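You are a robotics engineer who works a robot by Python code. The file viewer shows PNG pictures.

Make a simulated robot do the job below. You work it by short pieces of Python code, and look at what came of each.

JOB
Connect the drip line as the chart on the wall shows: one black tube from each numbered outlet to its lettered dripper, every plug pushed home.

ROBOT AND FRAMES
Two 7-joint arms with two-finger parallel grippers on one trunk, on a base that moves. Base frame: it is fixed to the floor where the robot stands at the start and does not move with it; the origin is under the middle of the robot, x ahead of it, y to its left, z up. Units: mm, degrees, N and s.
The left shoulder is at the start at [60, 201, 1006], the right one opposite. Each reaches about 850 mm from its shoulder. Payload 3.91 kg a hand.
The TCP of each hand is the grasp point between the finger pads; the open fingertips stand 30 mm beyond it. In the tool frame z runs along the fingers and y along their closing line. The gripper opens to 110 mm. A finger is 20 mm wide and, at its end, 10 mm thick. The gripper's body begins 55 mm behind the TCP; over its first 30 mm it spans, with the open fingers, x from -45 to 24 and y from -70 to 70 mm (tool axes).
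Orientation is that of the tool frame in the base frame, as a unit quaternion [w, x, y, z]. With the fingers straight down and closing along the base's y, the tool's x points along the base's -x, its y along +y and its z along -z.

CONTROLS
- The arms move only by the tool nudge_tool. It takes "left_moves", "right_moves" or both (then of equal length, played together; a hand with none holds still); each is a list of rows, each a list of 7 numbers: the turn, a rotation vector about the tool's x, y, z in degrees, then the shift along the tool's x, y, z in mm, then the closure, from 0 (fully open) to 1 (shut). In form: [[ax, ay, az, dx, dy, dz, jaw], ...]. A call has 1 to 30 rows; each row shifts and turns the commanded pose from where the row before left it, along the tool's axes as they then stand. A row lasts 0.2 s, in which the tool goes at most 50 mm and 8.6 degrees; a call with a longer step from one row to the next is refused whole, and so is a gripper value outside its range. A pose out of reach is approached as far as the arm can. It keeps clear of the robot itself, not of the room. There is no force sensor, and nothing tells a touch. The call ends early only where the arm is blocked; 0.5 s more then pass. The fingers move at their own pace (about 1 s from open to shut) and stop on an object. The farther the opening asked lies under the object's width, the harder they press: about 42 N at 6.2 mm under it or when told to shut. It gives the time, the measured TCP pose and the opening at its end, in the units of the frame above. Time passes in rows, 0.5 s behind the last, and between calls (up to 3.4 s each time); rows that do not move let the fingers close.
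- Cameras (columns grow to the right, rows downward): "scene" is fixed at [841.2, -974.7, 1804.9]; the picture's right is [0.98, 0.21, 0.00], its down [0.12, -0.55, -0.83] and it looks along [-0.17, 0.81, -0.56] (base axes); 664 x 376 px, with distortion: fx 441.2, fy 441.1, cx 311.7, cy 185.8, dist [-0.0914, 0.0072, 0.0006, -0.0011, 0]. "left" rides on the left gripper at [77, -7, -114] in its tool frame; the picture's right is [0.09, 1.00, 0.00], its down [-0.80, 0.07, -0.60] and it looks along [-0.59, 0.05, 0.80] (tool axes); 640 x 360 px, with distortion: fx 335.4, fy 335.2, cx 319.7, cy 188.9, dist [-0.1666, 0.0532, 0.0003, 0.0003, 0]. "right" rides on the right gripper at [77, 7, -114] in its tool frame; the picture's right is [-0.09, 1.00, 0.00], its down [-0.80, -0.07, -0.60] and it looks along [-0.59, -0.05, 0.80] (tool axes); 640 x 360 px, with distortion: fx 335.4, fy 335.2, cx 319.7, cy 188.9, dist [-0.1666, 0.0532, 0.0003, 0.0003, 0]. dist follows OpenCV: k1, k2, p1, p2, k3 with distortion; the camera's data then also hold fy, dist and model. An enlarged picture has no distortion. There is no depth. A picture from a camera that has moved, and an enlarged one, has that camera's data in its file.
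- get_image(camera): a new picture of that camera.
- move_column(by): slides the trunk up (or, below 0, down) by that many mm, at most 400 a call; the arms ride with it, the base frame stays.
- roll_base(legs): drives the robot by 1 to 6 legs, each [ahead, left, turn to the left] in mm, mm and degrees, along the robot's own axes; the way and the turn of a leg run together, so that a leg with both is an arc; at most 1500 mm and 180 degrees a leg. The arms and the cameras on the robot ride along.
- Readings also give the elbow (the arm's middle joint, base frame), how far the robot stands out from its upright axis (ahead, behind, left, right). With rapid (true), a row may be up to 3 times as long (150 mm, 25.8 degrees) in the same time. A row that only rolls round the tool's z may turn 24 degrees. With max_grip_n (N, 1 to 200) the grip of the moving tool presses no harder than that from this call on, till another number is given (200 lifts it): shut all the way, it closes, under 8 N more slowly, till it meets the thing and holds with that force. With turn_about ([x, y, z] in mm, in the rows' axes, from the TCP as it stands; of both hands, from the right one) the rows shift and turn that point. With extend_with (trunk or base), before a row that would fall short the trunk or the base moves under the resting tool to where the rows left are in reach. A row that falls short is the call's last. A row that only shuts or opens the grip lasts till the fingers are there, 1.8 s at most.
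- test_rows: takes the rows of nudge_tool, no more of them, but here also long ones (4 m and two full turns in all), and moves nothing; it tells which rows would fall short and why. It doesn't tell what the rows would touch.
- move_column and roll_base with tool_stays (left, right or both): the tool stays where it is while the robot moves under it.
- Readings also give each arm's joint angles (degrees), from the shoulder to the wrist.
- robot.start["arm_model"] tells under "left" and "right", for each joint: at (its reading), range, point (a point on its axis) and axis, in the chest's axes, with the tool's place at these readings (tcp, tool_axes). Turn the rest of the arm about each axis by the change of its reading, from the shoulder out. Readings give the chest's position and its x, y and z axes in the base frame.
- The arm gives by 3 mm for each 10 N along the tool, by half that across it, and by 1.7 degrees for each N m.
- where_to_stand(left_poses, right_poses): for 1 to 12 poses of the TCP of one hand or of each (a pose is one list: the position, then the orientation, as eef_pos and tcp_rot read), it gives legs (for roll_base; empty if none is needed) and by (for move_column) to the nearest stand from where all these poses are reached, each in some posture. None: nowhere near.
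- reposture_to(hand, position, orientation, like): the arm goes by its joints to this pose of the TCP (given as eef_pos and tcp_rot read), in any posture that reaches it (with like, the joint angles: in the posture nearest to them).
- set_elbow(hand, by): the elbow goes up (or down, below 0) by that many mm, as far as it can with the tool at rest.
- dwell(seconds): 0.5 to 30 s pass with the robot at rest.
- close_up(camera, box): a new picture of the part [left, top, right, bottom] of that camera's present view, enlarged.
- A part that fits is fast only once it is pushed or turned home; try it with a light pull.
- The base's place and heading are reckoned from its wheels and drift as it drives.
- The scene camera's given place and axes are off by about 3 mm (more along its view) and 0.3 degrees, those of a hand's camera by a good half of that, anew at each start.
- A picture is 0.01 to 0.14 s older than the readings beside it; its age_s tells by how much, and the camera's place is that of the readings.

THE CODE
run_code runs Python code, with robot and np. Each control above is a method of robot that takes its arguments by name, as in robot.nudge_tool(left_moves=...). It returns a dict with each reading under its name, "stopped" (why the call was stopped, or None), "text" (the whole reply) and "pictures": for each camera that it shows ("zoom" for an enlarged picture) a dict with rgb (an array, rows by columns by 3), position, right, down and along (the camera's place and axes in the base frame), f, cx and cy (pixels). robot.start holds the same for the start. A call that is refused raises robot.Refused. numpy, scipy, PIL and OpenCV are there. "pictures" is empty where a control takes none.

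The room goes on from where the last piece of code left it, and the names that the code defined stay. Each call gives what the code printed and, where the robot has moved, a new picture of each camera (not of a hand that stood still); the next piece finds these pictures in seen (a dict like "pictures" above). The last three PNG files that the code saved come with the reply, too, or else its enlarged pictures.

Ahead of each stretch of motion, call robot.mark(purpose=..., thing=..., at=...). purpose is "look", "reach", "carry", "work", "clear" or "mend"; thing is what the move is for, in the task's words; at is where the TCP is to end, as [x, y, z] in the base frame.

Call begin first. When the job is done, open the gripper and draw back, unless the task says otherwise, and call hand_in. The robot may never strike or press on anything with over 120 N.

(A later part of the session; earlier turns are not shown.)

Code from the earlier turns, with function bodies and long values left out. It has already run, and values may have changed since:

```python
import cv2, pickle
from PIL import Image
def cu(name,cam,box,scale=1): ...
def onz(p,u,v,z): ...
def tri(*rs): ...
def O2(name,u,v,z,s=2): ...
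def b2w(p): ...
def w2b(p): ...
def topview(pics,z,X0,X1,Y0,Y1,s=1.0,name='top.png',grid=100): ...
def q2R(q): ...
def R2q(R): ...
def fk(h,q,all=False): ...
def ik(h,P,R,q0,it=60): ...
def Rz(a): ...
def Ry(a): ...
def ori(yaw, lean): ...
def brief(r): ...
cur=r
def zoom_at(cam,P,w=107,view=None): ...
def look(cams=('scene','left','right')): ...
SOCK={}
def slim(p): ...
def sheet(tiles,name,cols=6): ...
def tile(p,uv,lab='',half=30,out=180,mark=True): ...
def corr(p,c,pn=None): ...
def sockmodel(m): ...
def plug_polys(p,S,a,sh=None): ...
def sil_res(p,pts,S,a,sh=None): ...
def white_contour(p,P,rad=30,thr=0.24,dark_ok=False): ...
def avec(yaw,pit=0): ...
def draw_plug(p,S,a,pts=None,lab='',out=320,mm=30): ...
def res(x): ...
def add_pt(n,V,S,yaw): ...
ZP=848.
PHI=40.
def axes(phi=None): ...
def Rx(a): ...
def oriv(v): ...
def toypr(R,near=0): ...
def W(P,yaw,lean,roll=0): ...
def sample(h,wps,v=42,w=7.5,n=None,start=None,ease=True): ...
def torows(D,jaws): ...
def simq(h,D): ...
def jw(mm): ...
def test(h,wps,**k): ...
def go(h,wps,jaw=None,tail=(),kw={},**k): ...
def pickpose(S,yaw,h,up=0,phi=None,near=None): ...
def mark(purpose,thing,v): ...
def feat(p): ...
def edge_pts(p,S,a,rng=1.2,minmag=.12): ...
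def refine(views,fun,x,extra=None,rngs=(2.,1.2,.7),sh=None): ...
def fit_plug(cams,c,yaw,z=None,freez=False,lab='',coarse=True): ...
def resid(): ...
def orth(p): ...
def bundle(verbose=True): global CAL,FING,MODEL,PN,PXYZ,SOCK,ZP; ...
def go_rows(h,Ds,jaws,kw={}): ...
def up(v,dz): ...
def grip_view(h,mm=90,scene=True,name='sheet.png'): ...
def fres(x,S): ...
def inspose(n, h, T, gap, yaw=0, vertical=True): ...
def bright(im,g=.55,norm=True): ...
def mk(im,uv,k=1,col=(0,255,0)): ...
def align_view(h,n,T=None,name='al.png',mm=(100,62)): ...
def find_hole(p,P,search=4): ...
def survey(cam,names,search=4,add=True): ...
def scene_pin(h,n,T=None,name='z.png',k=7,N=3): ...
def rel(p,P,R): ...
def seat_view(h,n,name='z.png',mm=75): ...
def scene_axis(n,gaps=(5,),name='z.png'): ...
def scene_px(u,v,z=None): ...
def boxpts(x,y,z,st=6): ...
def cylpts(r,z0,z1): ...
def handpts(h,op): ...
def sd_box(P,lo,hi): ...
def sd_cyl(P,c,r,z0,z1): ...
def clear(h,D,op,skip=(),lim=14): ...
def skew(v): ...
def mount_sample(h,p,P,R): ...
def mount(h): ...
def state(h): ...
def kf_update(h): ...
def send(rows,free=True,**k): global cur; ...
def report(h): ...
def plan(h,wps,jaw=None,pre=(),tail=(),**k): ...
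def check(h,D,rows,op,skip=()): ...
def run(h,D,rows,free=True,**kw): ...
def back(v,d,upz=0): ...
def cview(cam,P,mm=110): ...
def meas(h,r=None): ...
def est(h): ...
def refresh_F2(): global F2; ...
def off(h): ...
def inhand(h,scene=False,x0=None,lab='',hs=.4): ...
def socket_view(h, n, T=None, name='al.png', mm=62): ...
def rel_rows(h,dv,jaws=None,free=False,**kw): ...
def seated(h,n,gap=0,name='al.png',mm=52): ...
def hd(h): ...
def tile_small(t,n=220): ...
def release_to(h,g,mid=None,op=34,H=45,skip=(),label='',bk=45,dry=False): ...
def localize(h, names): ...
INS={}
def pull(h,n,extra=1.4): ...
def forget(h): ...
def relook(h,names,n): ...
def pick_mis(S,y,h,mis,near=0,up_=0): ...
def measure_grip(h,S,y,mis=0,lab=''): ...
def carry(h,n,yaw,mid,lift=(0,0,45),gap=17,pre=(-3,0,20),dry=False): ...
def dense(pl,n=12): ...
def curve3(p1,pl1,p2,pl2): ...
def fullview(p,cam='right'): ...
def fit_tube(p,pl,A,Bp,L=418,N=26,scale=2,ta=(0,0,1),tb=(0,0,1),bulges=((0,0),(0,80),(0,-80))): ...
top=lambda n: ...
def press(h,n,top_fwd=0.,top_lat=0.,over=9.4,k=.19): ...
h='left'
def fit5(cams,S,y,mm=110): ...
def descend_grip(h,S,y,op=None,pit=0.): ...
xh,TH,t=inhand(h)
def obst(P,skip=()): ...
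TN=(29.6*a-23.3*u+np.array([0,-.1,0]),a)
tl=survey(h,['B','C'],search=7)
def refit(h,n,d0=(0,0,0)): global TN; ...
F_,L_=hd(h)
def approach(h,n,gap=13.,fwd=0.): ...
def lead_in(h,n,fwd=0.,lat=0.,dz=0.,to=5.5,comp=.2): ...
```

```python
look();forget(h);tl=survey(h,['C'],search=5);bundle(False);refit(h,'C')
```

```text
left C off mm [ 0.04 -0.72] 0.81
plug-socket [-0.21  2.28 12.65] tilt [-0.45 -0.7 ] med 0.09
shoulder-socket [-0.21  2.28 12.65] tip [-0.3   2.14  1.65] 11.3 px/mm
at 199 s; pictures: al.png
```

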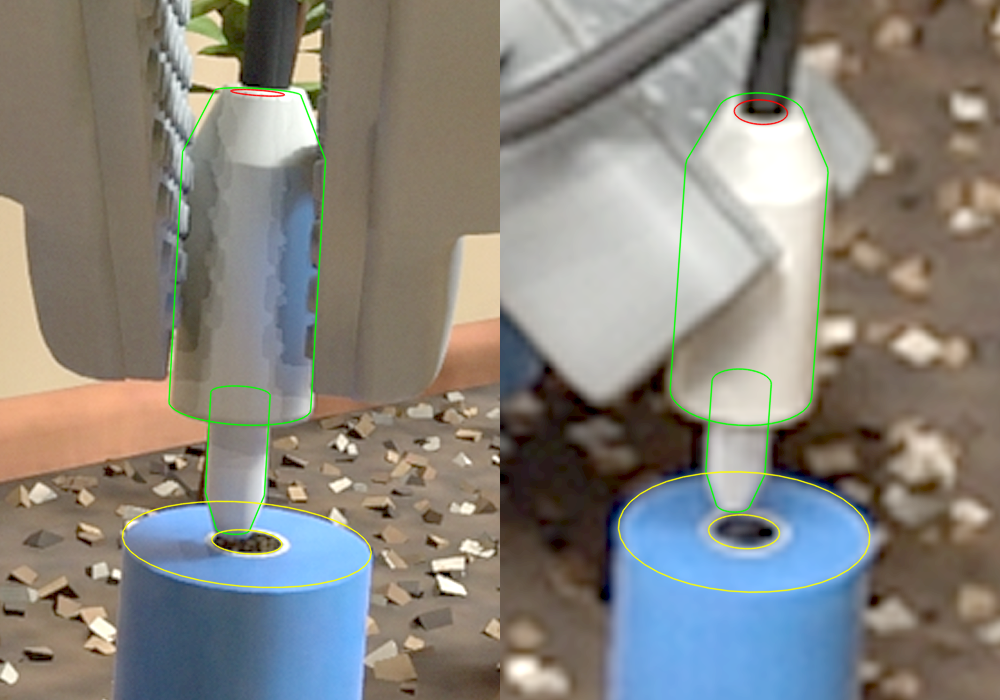

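```python
rel_rows(h,[[.25,-1.9,0.],[0,0,-2.2]],free=True)
look();seated(h,'C',10.5)
```

```text
left t 200.1 est [891.83 204.27 987.88 -47.05  50.07  -0.06] read-est [-0.33 -0.   -0.38  0.02  0.08 -0.17] open 10.7 q [ 15.  50.  17.  53.  12.  48. -67.]
at 200 s; pictures: scene, al.png
```

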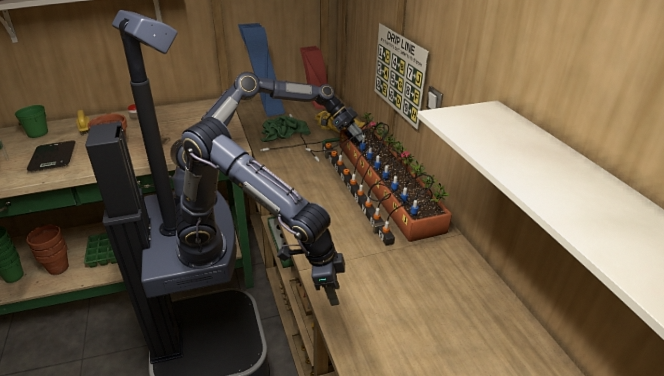

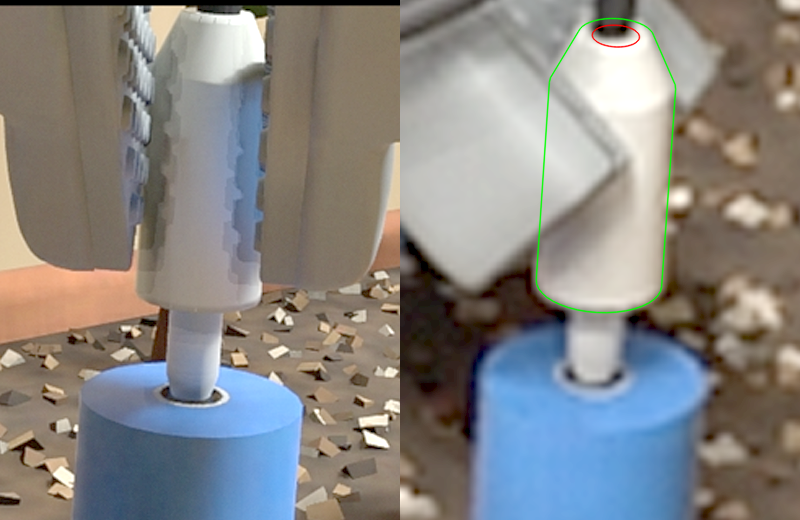

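```python
rel_rows(h,[[0,0,-3],.4*F_+[0,0,-3.5]]);INS[h]=dict(gap=4.,fwd=.4);seated(h,'C',6)
```

```text
left t 200.7 est [892.1  203.98 981.38 -47.05  50.07  -0.06] read-est [-0.44 -0.25  1.32  0.01  0.23 -0.14] open 10.6 q [ 15.  51.  17.  54.  13.  47. -67.]
at 201 s; pictures: scene, left, al.png
```

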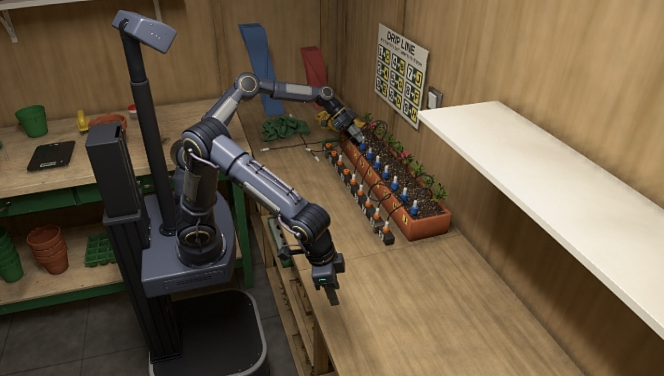

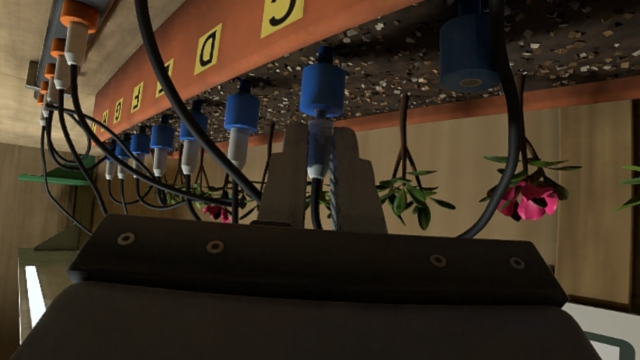

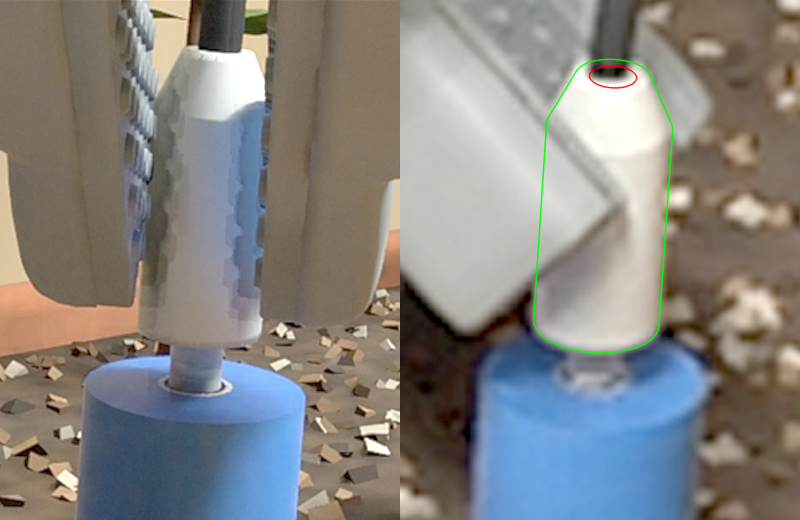

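```python
press(h,'C',top_fwd=-.2);pull(h,'C')
ZS=cu('z','scene',[280,130,340,170],1.5)
```

```text
left t 202.0 est [893.2  202.8  967.98 -47.05  50.07  -0.06] read-est [-1.32  0.69 10.72 -0.18  0.93  0.07] open 10.6 q [ 16.  52.  18.  54.  13.  46. -69.]
left t 202.8 est [891.77 204.33 978.78 -47.05  50.07  -0.06] read-est [ 0.41 -0.89  0.32 -0.24  0.23 -0.15] open 10.6 q [ 16.  51.  17.  54.  13.  47. -68.]
z {'position': array([ 841.2, -974.7, 1804.9]), 'right': array([0.98, 0.21, 0.  ]), 'down': array([ 0.12, -0.55, -0.83]), 'along': array([-0.17,  0.81, -0.56]), 'f': 4142.5, 'cx': 347.8, 'cy': 525.4, 'age_s': 0.029} (377, 664, 3)
at 203 s; pictures: scene, left, al.png, pull.png, z.png
```

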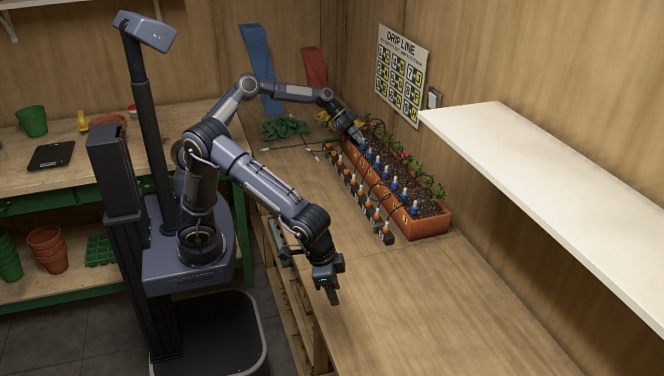

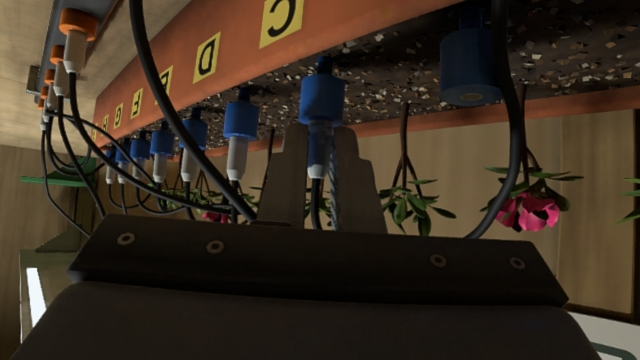

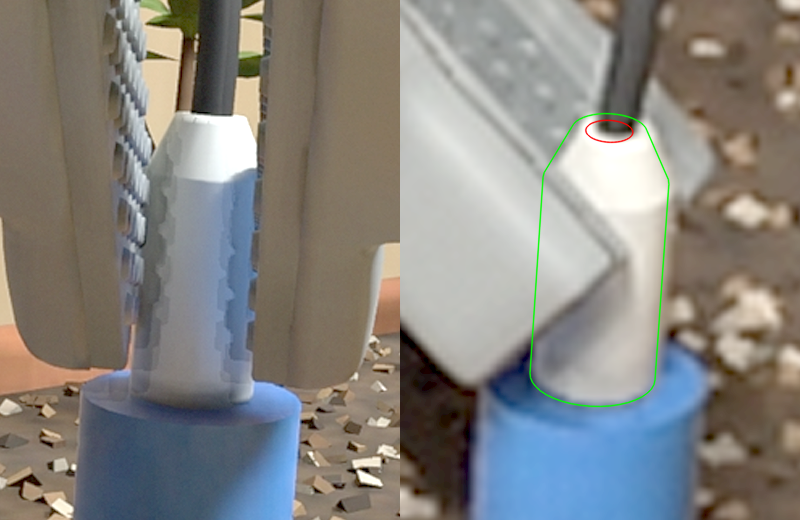

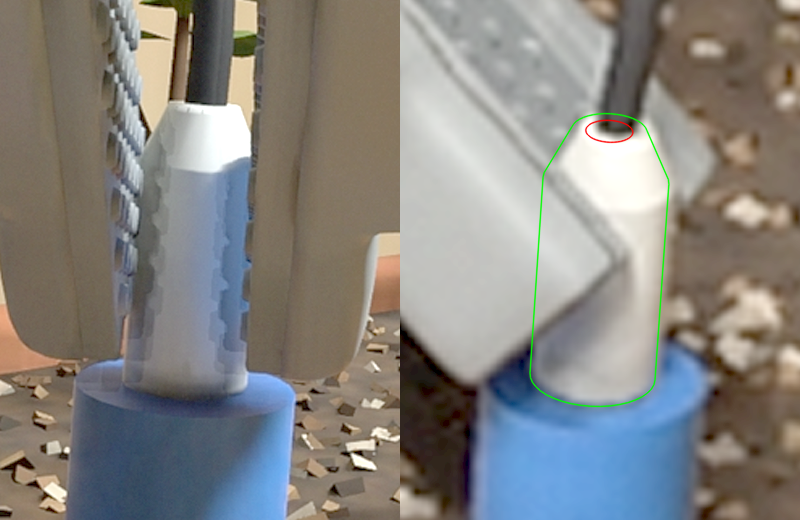

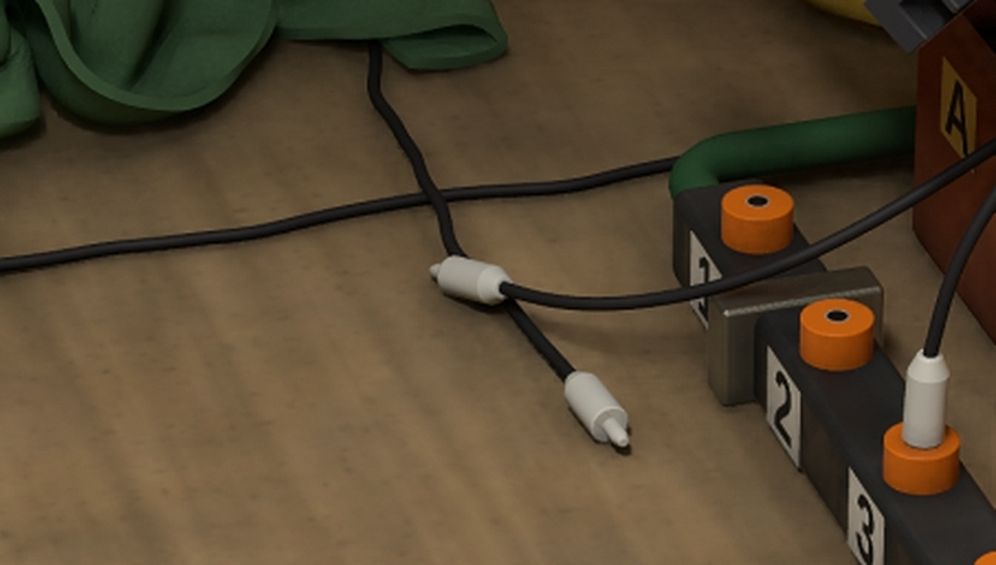

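```python
pz=corr(ZS,CAL['scene']);z15=lambda u,v,z:w2b(onz(pz,u/1.5,v/1.5,z))
c=z15(472,280,ZP);print(c,[z15(*q,ZP-3.7)[:2].round() for q in[(375,50),(375,95),(410,150),(440,205),(452,250),(510,305),(568,372)]],z15(595,405,ZP))
S,y,t,V=fit_plug(['scene'],c[:2],130,lab='T3L');sheet(tile_small(t,300),'sheet.png',1)
SA=29;g=pickpose(S,y,h,near=-40);print(g);clear(h,g,34)
release_to(h,g,[W([800,295,1010],-48,8)],H=32,skip='C',bk=55,dry=True)
```

```text
[731.23 375.26 846.79] [array([744., 541.]), array([736., 510.]), array([737., 470.]), array([736., 431.]), array([732., 402.]), array([740., 363.]), array([746., 318.])] [746.09 290.95 846.79]
T3L ['scene'] shoulder [726.38 382.75 846.79] yaw 124.3 med 0.15
[742.7  358.78 869.79 -55.75 -40.     0.  ]
clear {('fing', 'bench'): (-0.4, 0), ('rail', 's1'): (12.0, 0), ('motor', 'clamp'): (7.3, 0), ('motor', 's1'): (10.3, 0), ('wrist', 'arch3E'): (2.1, 0)}
clear {('wrist', 'arch3E'): (13.5, 15)}
17 rows; every row is in reach | q min [ -4.  41. -18.  41. -38.  48. -68.] max [ 19.  62.  18.  59.  13.  94. -53.] step 6.0
at 203 s; pictures: scene, sheet.png
```

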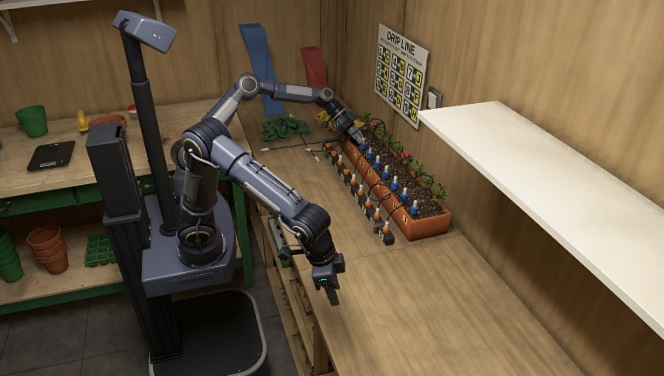

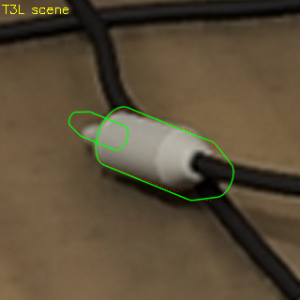

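```python
g=pickpose(S,y+6,h,near=-40)
release_to(h,g,[W([800,295,1010],-48,8)],H=42,skip='C',bk=55,label='other plug of the black tube for outlet 1')
```

```text
clear {}
16 rows; every row is in reach | q min [ -2.  41. -18.  40. -36.  48. -68.] max [ 19.  64.  18.  59.  14.  99. -53.] step 6.0
left t 206.7 est [745.22 361.43 912.2  -49.78 -40.04  -0.03] read-est [ 0.14  1.84  0.7  -0.01 -0.04 -0.14] open 33.4 q [ -2.  63. -18.  41. -36.  99. -53.]
at 207 s; pictures: scene, left
```

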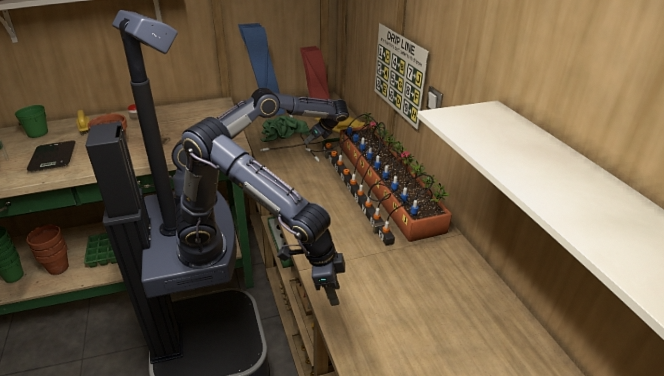

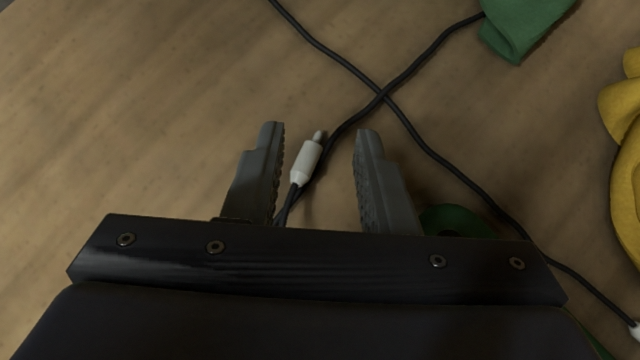

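```python
look()
S1,y1,t1,V1=fit_plug(['left'],(730,372),110,lab='T3L',coarse=True)
x5,t=fit5(['left','scene'],S1,y1);
p,_=cview('left',b2w([733,365,850]),140);Image.fromarray(cv2.resize(bright(p['rgb'],.7),None,fx=2,fy=2,interpolation=cv2.INTER_CUBIC)).save('z.png');PL=p
sheet(t1+t,'sheet.png',3)
```

```text
T3L ['left'] shoulder [726.5  381.17 846.79] yaw 109.8 med 0.06
fit5 [726.83 380.25 846.78 110.5  -15.33] 0.07
at 207 s; pictures: z.png, sheet.png
```

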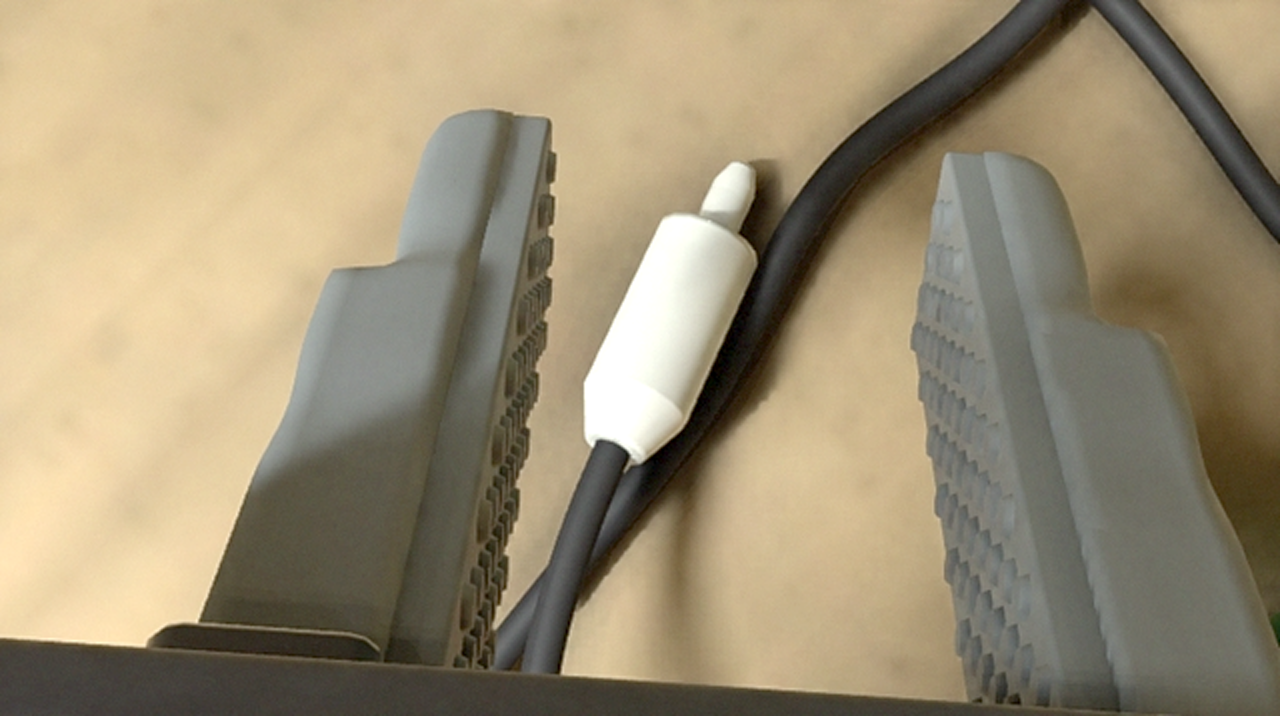

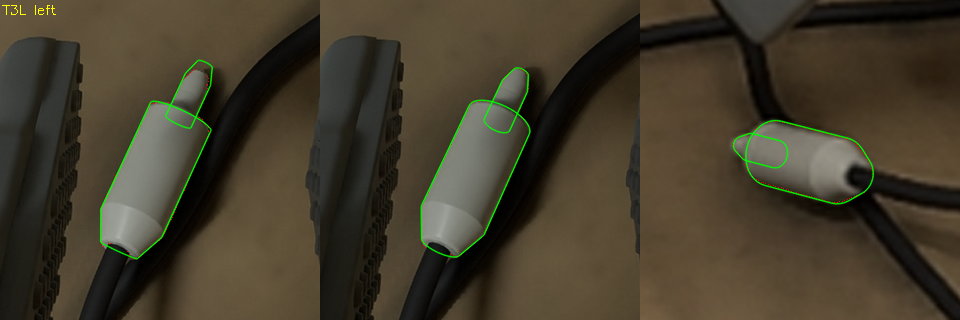

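```python
SA=29.2;SHH=-23.7
a,u=axes();R=oriv([x5[3]-180,-PHI-x5[4]]);g=W(x5[:3]-R@(SA*a+SHH*u),x5[3]-180,-PHI-x5[4]);clear(h,g,30)
descend_grip(h,x5[:3],x5[3],pit=x5[4],op=30)
xh,TH,t=inhand(h);TN=(TH[0],axes()[0]);SHH=-23.
p,_=cview('scene',b2w([733,365,855]),60);sheet(tile_small(t,377)+[bright(p['rgb'])[:,143:520].copy()],'sheet.png',2)
```

```text
clear {('fing', 'bench'): (5.1, 0)}
Traceback (most recent call last):
  File "code132", line 4, in <module>
    descend_grip(h,x5[:3],x5[3],pit=x5[4],op=30)
    ~~~~~~~~~~~~^^^^^^^^^^^^^^^^^^^^^^^^^^^^^^^^
  File "code113", line 6, in descend_grip
    run(h,D,torows(D,[op]*4)+[[0,0,0,0,0,0,1.]])
    ~~~^^^^^^^^^^^^^^^^^^^^^^^^^^^^^^^^^^^^^^^^^
  File "code40", line 47, in run
    CMD[h]=D[-1].copy();send({h:rows},free,**kw);report(h)
                        ~~~~^^^^^^^^^^^^^^^^^^^^
  File "code40", line 23, in send
    cur=robot.nudge_tool(**{h+'_moves':r[i:i+30] for h,r in rows.items()},**k)
Refused: row 1 steps farther than a row can; nothing moved
at 207 s; pictures: scene
```

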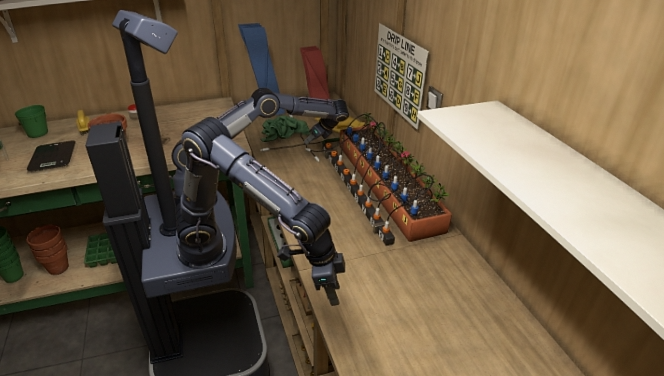

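```python
D,rows=plan(h,[up(g,12)],jaw=jw(30),w=6);check(h,D,rows,30);run(h,D,rows)
```

```text
clear {}
6 rows; every row is in reach | q min [ -3.  50. -17.  44. -37.  74. -62.] max [ -1.  62. -12.  65. -36.  96. -53.] step 6.0
left t 208.4 est [734.56 359.71 889.41 -69.5  -24.67   0.01] read-est [ 0.16 -0.11  0.19  0.    0.    0.02] open 29.6 q [ -1.  49. -12.  66. -37.  74. -62.]
at 208 s; pictures: scene, left
```

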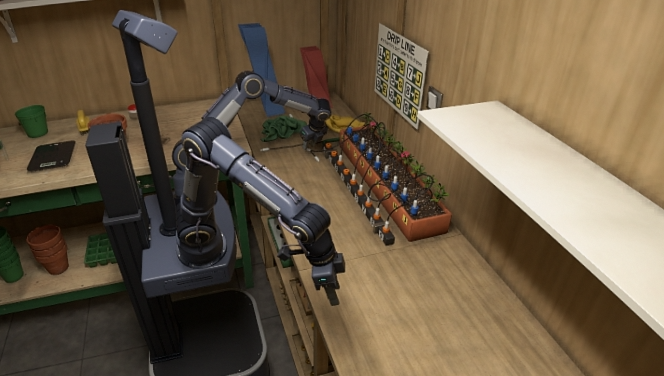

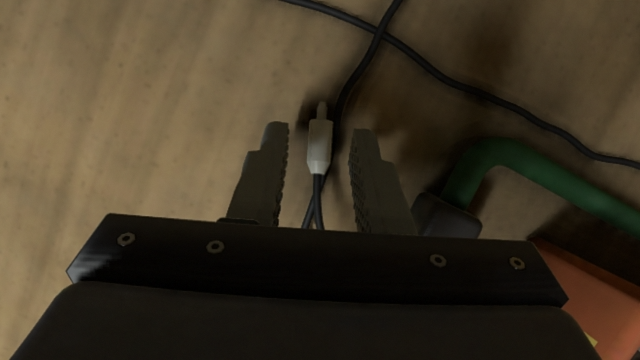

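```python
look();x5b,t=fit5(['left','scene'],x5[:3],x5[3])
def fit5b(x0):
    V=[cview(c,b2w(x0[:3]-10*w2b(avec(x0[3]))),110)[0] for c in('left',)]
    fun=lambda x:(b2w(x[:3]),avec(x[3],x[4]))
    x,E,med=refine(V,fun,x0.copy(),extra=lambda x:[.05*(x[2]-ZP),.2*(x[4]-x0[4])],rngs=(2.5,1.2,.7));print('hand only',x,med.round(2));return x,[draw_plug(p,*fun(x),e) for p,e in zip(V,E)]
x5c,t2=fit5b(x5);sheet(t+t2,'sheet.png',3)
```

```text
fit5 [726.99 381.38 846.32 110.67 -14.9 ] 0.08
hand only [726.93 381.37 847.7  110.66 -15.41] 0.02
at 208 s; pictures: sheet.png
```

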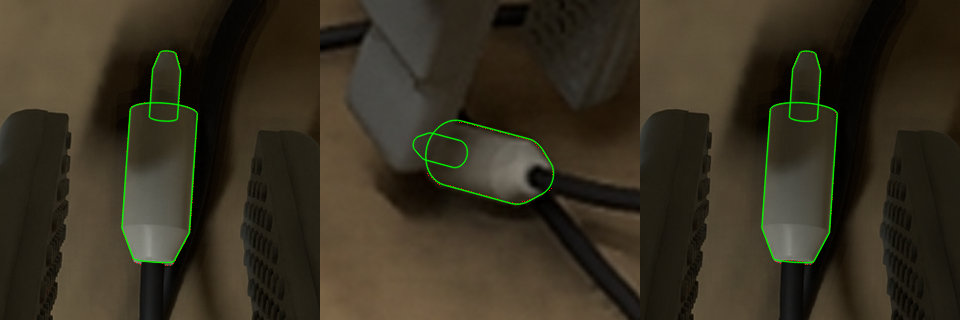

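```python
SA=29.2;SHH=-23.6
descend_grip(h,np.array([726.95,381.37,847.0]),110.66,pit=-15.3,op=30)
xh,TH,t=inhand(h);TN=(TH[0],axes()[0]);SHH=-23.
p,_=cview('scene',b2w([733,365,855]),60);sheet(tile_small(t,377)+[bright(p['rgb'])[:,143:520].copy()],'sheet.png',2)
```

```text
left t 210.1 est [734.83 361.04 877.62 -69.37 -24.73  -0.03] read-est [ 0.54  0.6   0.38 -0.09 -0.11 -0.13] open 11.0 q [ -0.  50. -12.  66. -37.  72. -62.]
left in hand a,h,y,pitch,yaw [ 31.21 -21.73  -0.08   2.19   0.66] med 0.06
at 210 s; pictures: scene, left, sheet.png
```

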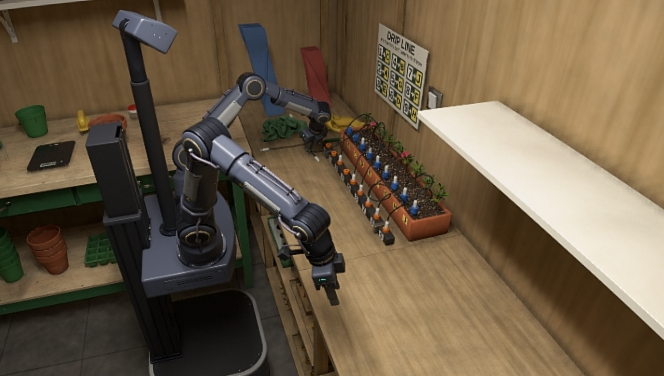

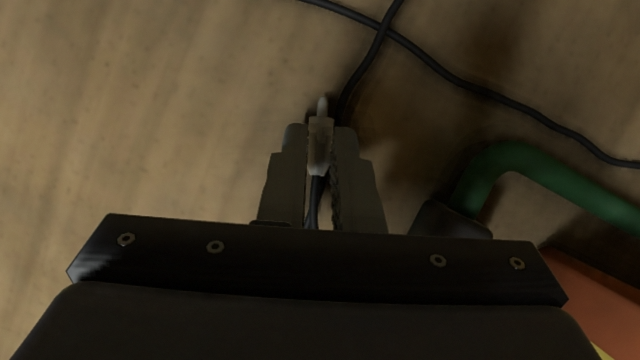

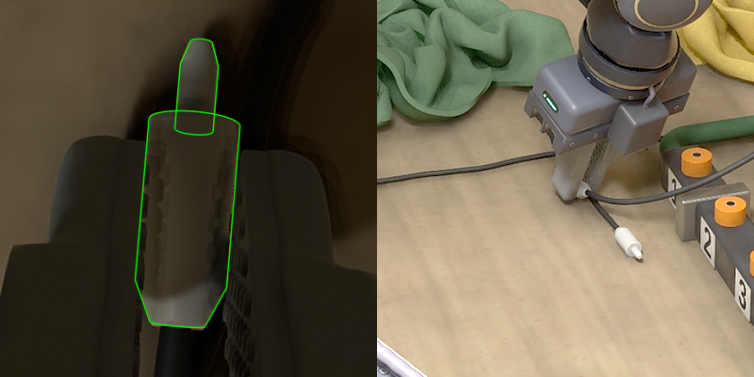

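```python
TN=(31.2*a-22.6*u,a)
carry(h,'1',-20,[755,355,955],lift=(0,0,40),pre=(-8,3,20))
cu('z','scene',[270,95,410,205],2);
```

```text
clear {}
14 rows; every row is in reach | q min [  1.  31. -11.  59. -34.  17. -71.] max [ 36.  48.  21.  89.  23.  78. -54.] step 8.0
left t 213.9 est [789.43 340.85 932.63 -19.98  49.96   0.01] read-est [ 0.62 -0.48 -0.33  0.1  -0.17  0.04] open 11.0 q [ 36.  34.  20.  90.  22.  17. -70.]
z {'position': array([ 841.2, -974.7, 1804.9]), 'right': array([0.98, 0.21, 0.  ]), 'down': array([ 0.12, -0.55, -0.83]), 'along': array([-0.17,  0.81, -0.56]), 'f': 1497.4, 'cx': 234.5, 'cy': 311.1, 'age_s': 0.019} (377, 664, 3)
at 214 s; pictures: scene, left, z.png
```

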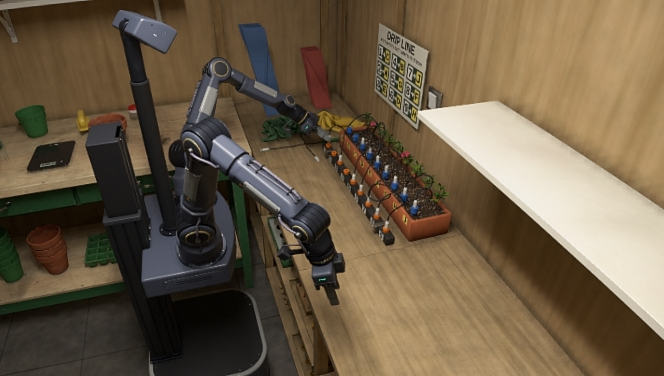

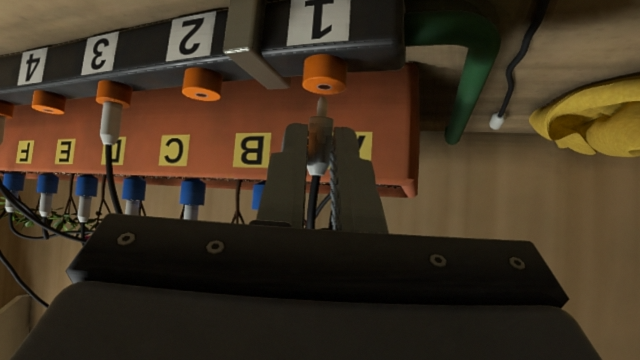

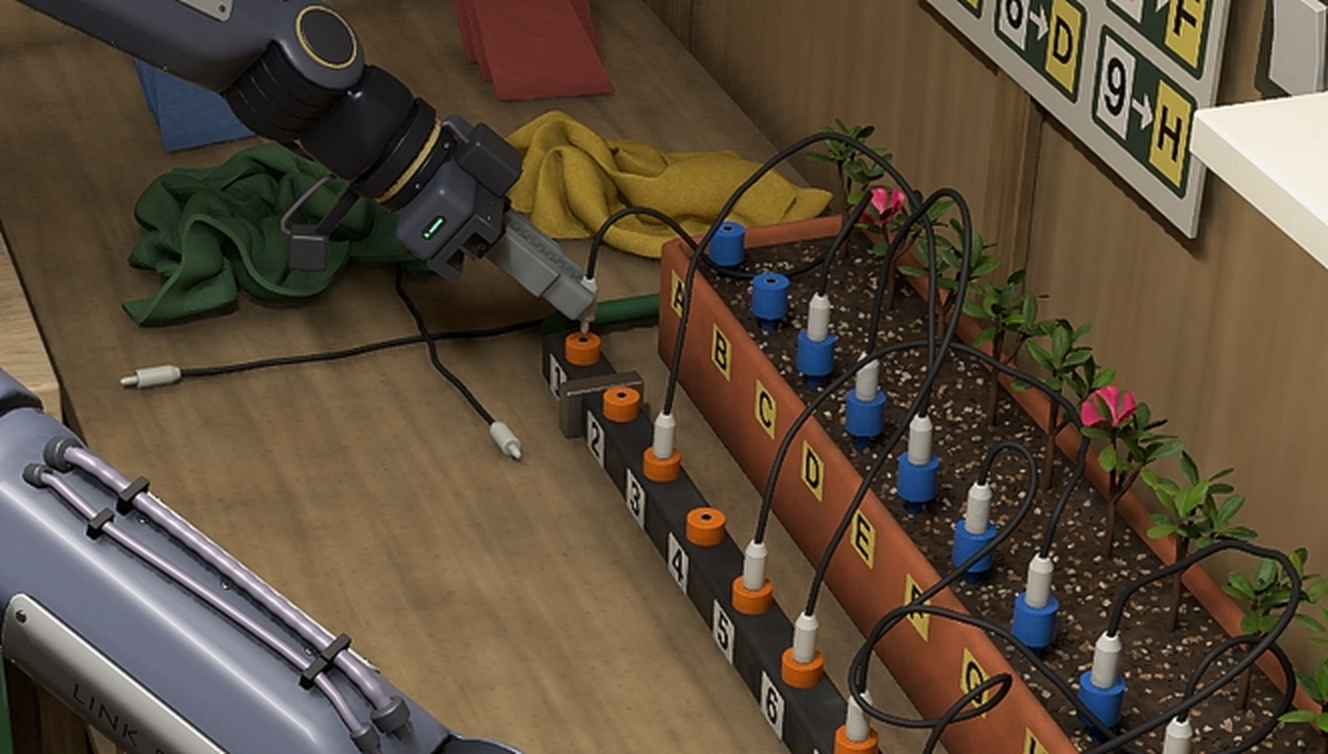

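```python
h='left'
print(state(h))
tl=relook(h,['1','2'],'1')
import inspect
```

```text
[789.43 340.85 932.63 -19.98  49.96   0.01]
left 1 off mm [ 0.13 -0.07] 1.08
left 2 off mm [-0.33  0.11] 1.14
pose fix [ 0.23  0.02 -0.09  0.02  0.01  0.01] model [814.15  37.17 884.46   0.01   0.     0.73  74.05  95.21   0.52  63.63]
shoulder-socket [ 0.48 -0.24 16.79] tip [ 0.47 -0.23  5.79] 11.3 px/mm
at 214 s; pictures: al.png
```

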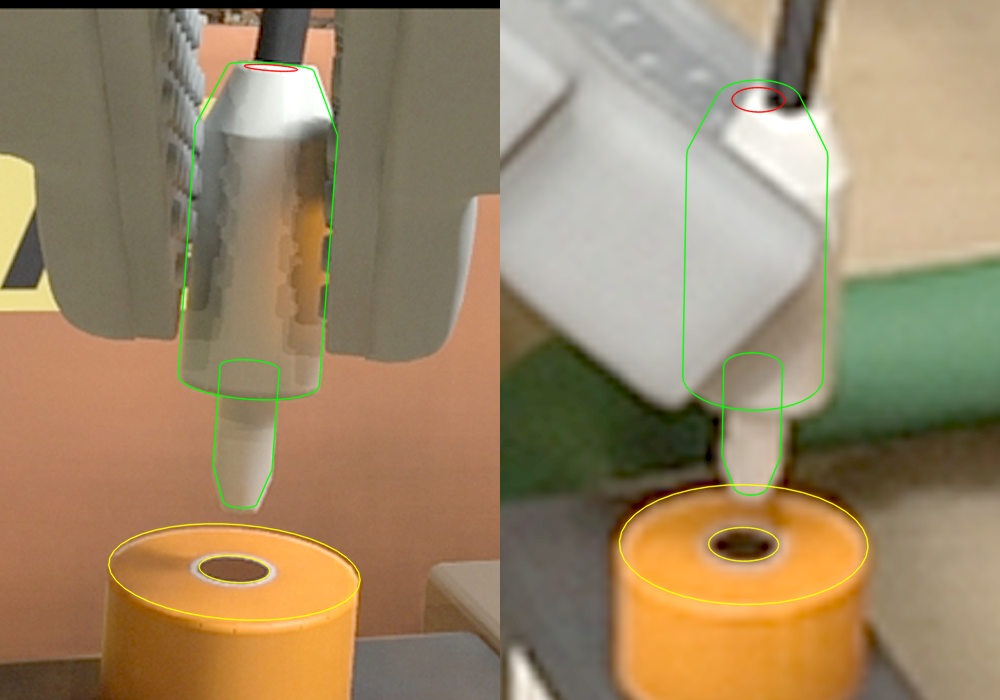

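```python
TN0=TN
refit(h,'1',d0=hd(h)[0]*1.0)
```

```text
plug-socket [ 0.87 -0.48 16.31] tilt [-2.88  1.76] med 0.07
shoulder-socket [ 0.87 -0.48 16.31] tip [ 0.31 -0.15  5.33] 11.3 px/mm
at 214 s; pictures: al.png
```

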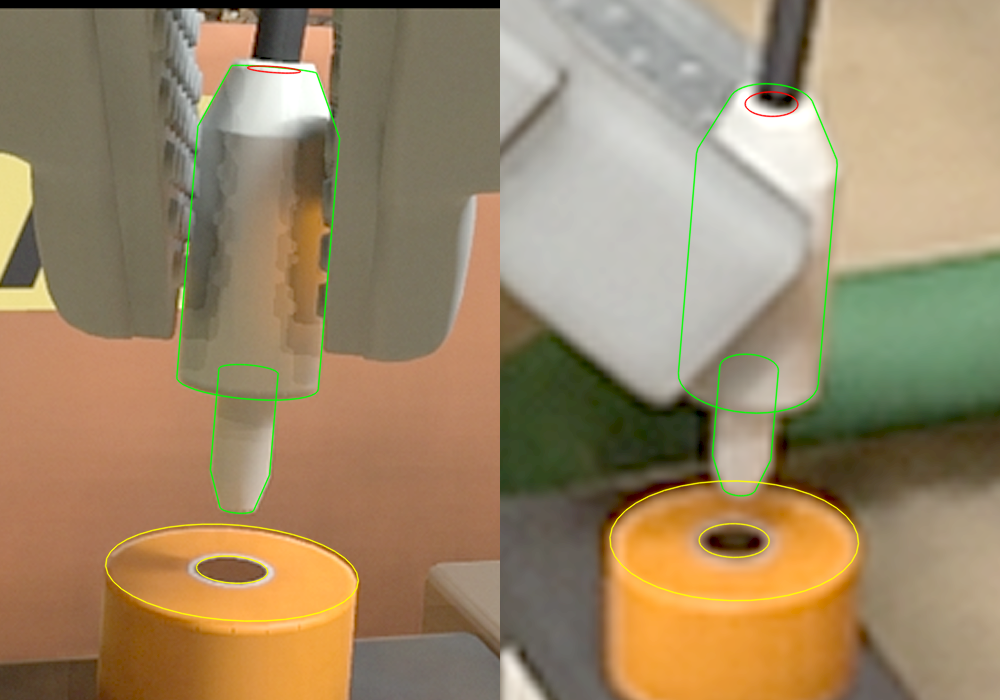

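```python
v=inspose('1',h,TN,13.3,yaw=-20);print(v,state(h))
D,rows=plan(h,[v]);print(len(rows),np.round(rows,2))
```

```text
[787.24 342.24 928.12 -20.02  53.26  -0.64] [789.43 340.85 932.63 -19.98  49.96   0.01]
1 [[ 0.43 -3.29 -0.48  5.08  0.55  0.96  1.  ]]
at 214 s; pictures: none, as the robot has not moved
```

```python
mark('work','plug into outlet 1',up(v,-13.3))
D,rows=plan(h,[0.5*(state(h)+v),v]) if False else plan(h,[v])
run(h,D,rows)
```

```text
left t 214.6 est [787.52 342.19 928.05 -20.    53.27  -0.61] read-est [ 1.25 -0.22 -0.35  0.11  0.08  0.13] open 11.0 q [ 43.  36.  29.  91.  25.  13. -76.]
at 215 s; pictures: scene, left
```

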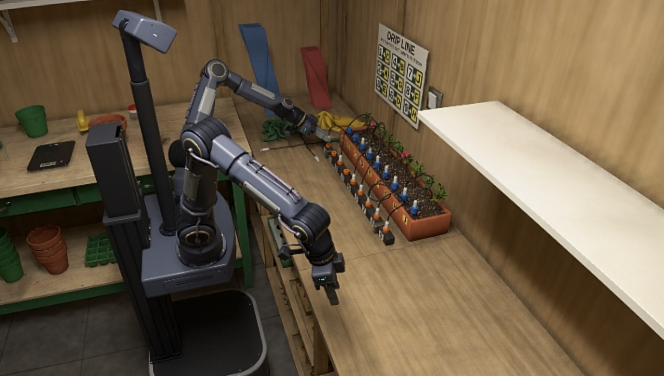

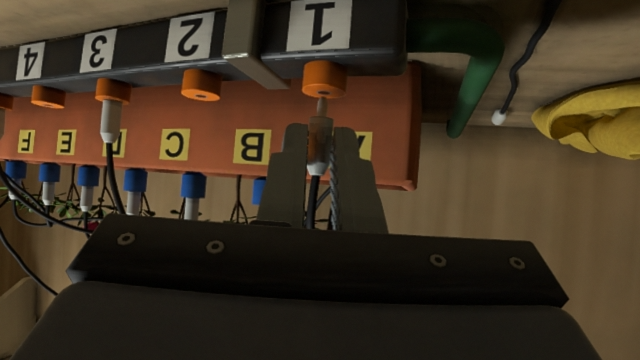

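```python
tl=relook(h,['1','2'],'1')
```

```text
left 1 off mm [ 0.32 -0.11] 0.72
left 2 off mm [-0.24 -0.1 ] 0.96
pose fix [ 0.32 -0.04 -0.04  0.   -0.    0.01] model [814.1   37.23 884.42   0.01   0.     0.73  74.06  95.22   0.5   63.65]
shoulder-socket [ 0.65 -0.3  13.25] tip [ 0.65 -0.29  2.25] 11.3 px/mm
at 215 s; pictures: al.png
```

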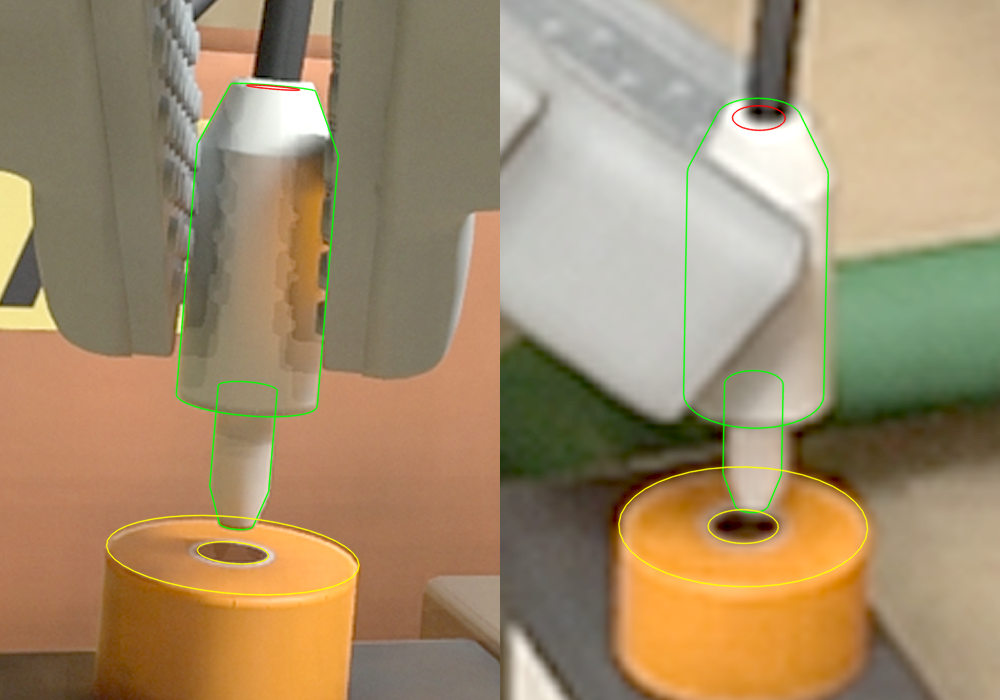

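```python
lead_in(h,'1',fwd=0.5)
```

```text
left t 215.5 est [786.59 342.59 920.3  -20.    53.27  -0.61] read-est [-0.05 -0.31  1.    0.27  0.51  0.41] open 11.0 q [ 44.  37.  31.  92.  25.  12. -78.]
at 216 s; pictures: scene, left, al.png
```

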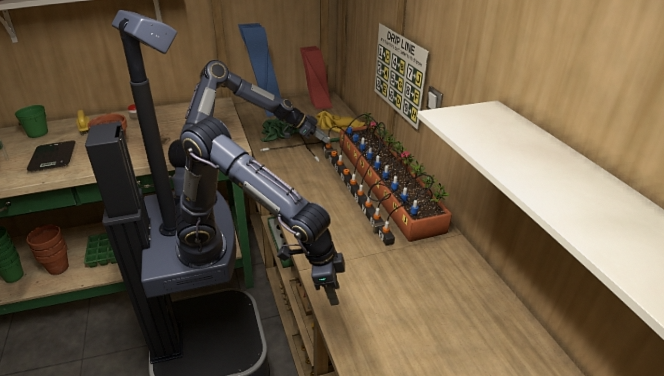

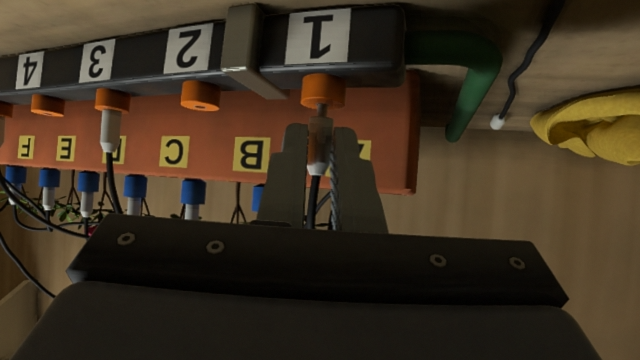

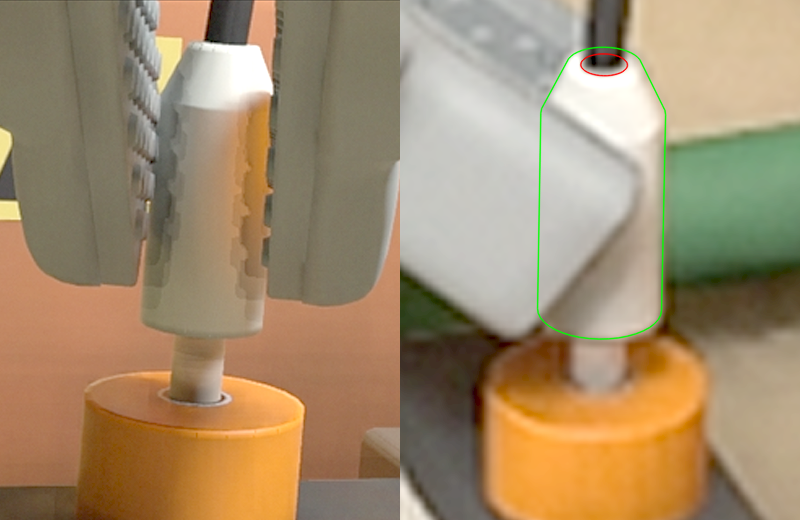

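```python
press(h,'1',top_fwd=0.1)
```

```text
left t 216.6 est [787.9  342.11 905.4  -20.    53.27  -0.61] read-est [-0.84 -0.35  7.3   0.37  1.04  0.57] open 11.0 q [ 46.  38.  33.  92.  25.  11. -79.]
at 217 s; pictures: scene, left, al.png
```

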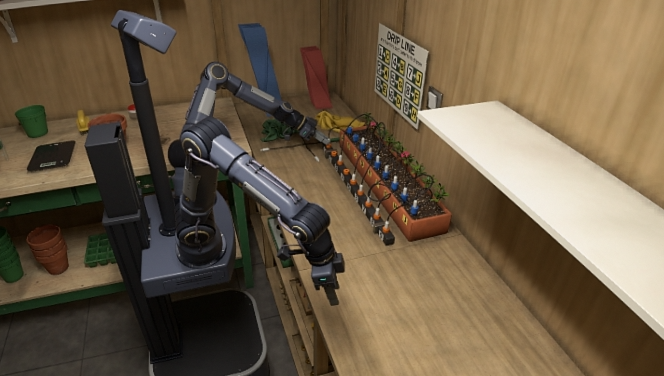

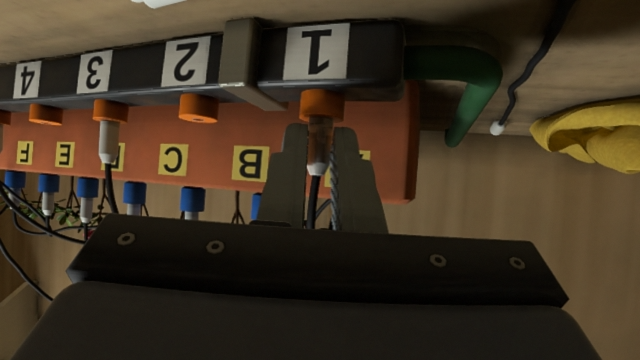

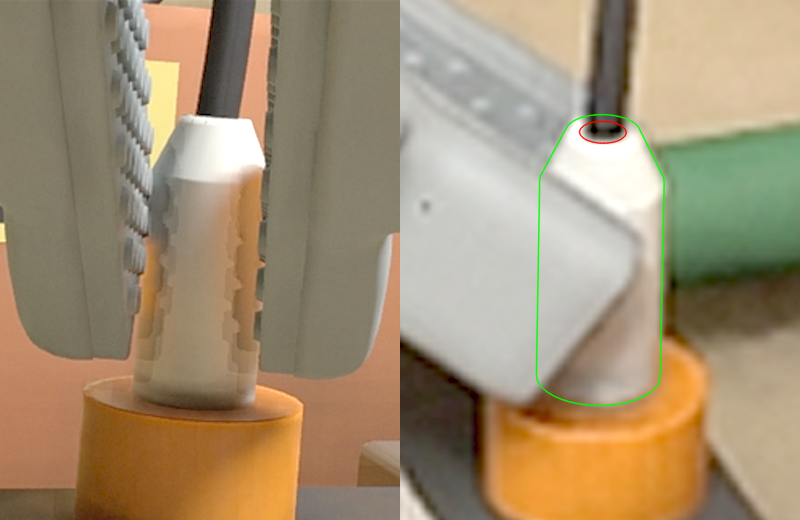

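```python
pull(h,'1',extra=1.8)
```

```text
left t 217.4 est [785.94 342.83 916.6  -20.    53.27  -0.61] read-est [ 1.61 -0.99 -3.4   0.27 -0.02  0.19] open 11.0 q [ 45.  37.  31.  92.  24.  12. -78.]
at 217 s; pictures: scene, pull.png
```

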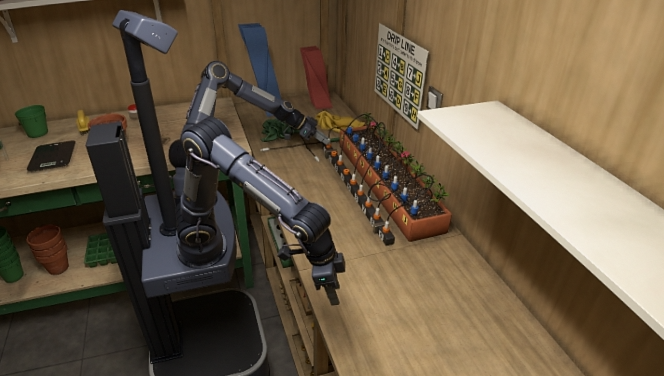

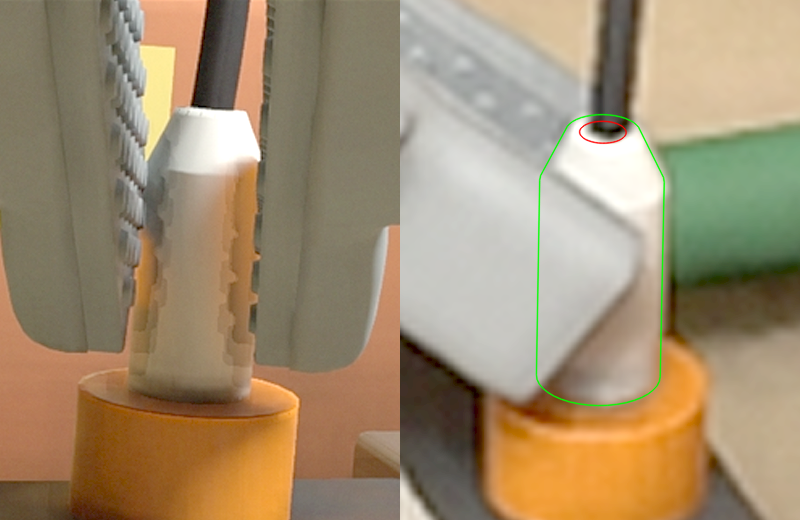

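```python
look()
cu('a.png','scene',[250,90,370,190],8)
```

```text
a.png {'position': array([ 841.2, -974.7, 1804.9]), 'right': array([0.98, 0.21, 0.  ]), 'down': array([ 0.12, -0.55, -0.83]), 'along': array([-0.17,  0.81, -0.56]), 'f': 1650.8, 'cx': 338.2, 'cy': 360.8, 'age_s': 0.016} (377, 664, 3)
at 217 s; pictures: 1054_zoom.png
```

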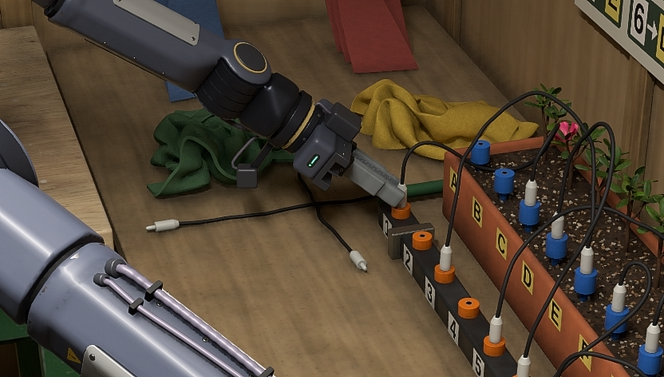

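```python
cu('a','scene',[255,105,335,170],1.6)
cu('b','scene',[320,100,400,175],1.6)
S,y,t,V=fit_plug(['scene'],(746,291),-80,lab='T1 right')
sheet(t,'sheet.png',1)
```

```text
a {'position': array([ 841.2, -974.7, 1804.9]), 'right': array([0.98, 0.21, 0.  ]), 'down': array([ 0.12, -0.55, -0.83]), 'along': array([-0.17,  0.81, -0.56]), 'f': 2543.8, 'cx': 428.4, 'cy': 467.9, 'age_s': 0.016} (377, 664, 3)
b {'position': array([ 841.2, -974.7, 1804.9]), 'right': array([0.98, 0.21, 0.  ]), 'down': array([ 0.12, -0.55, -0.83]), 'along': array([-0.17,  0.81, -0.56]), 'f': 2194.3, 'cx': 89.7, 'cy': 430.2, 'age_s': 0.016} (377, 664, 3)
T1 right ['scene'] shoulder [746.89 278.91 846.75] yaw -85.2 med 0.09
at 217 s; pictures: a.png, b.png, sheet.png
```

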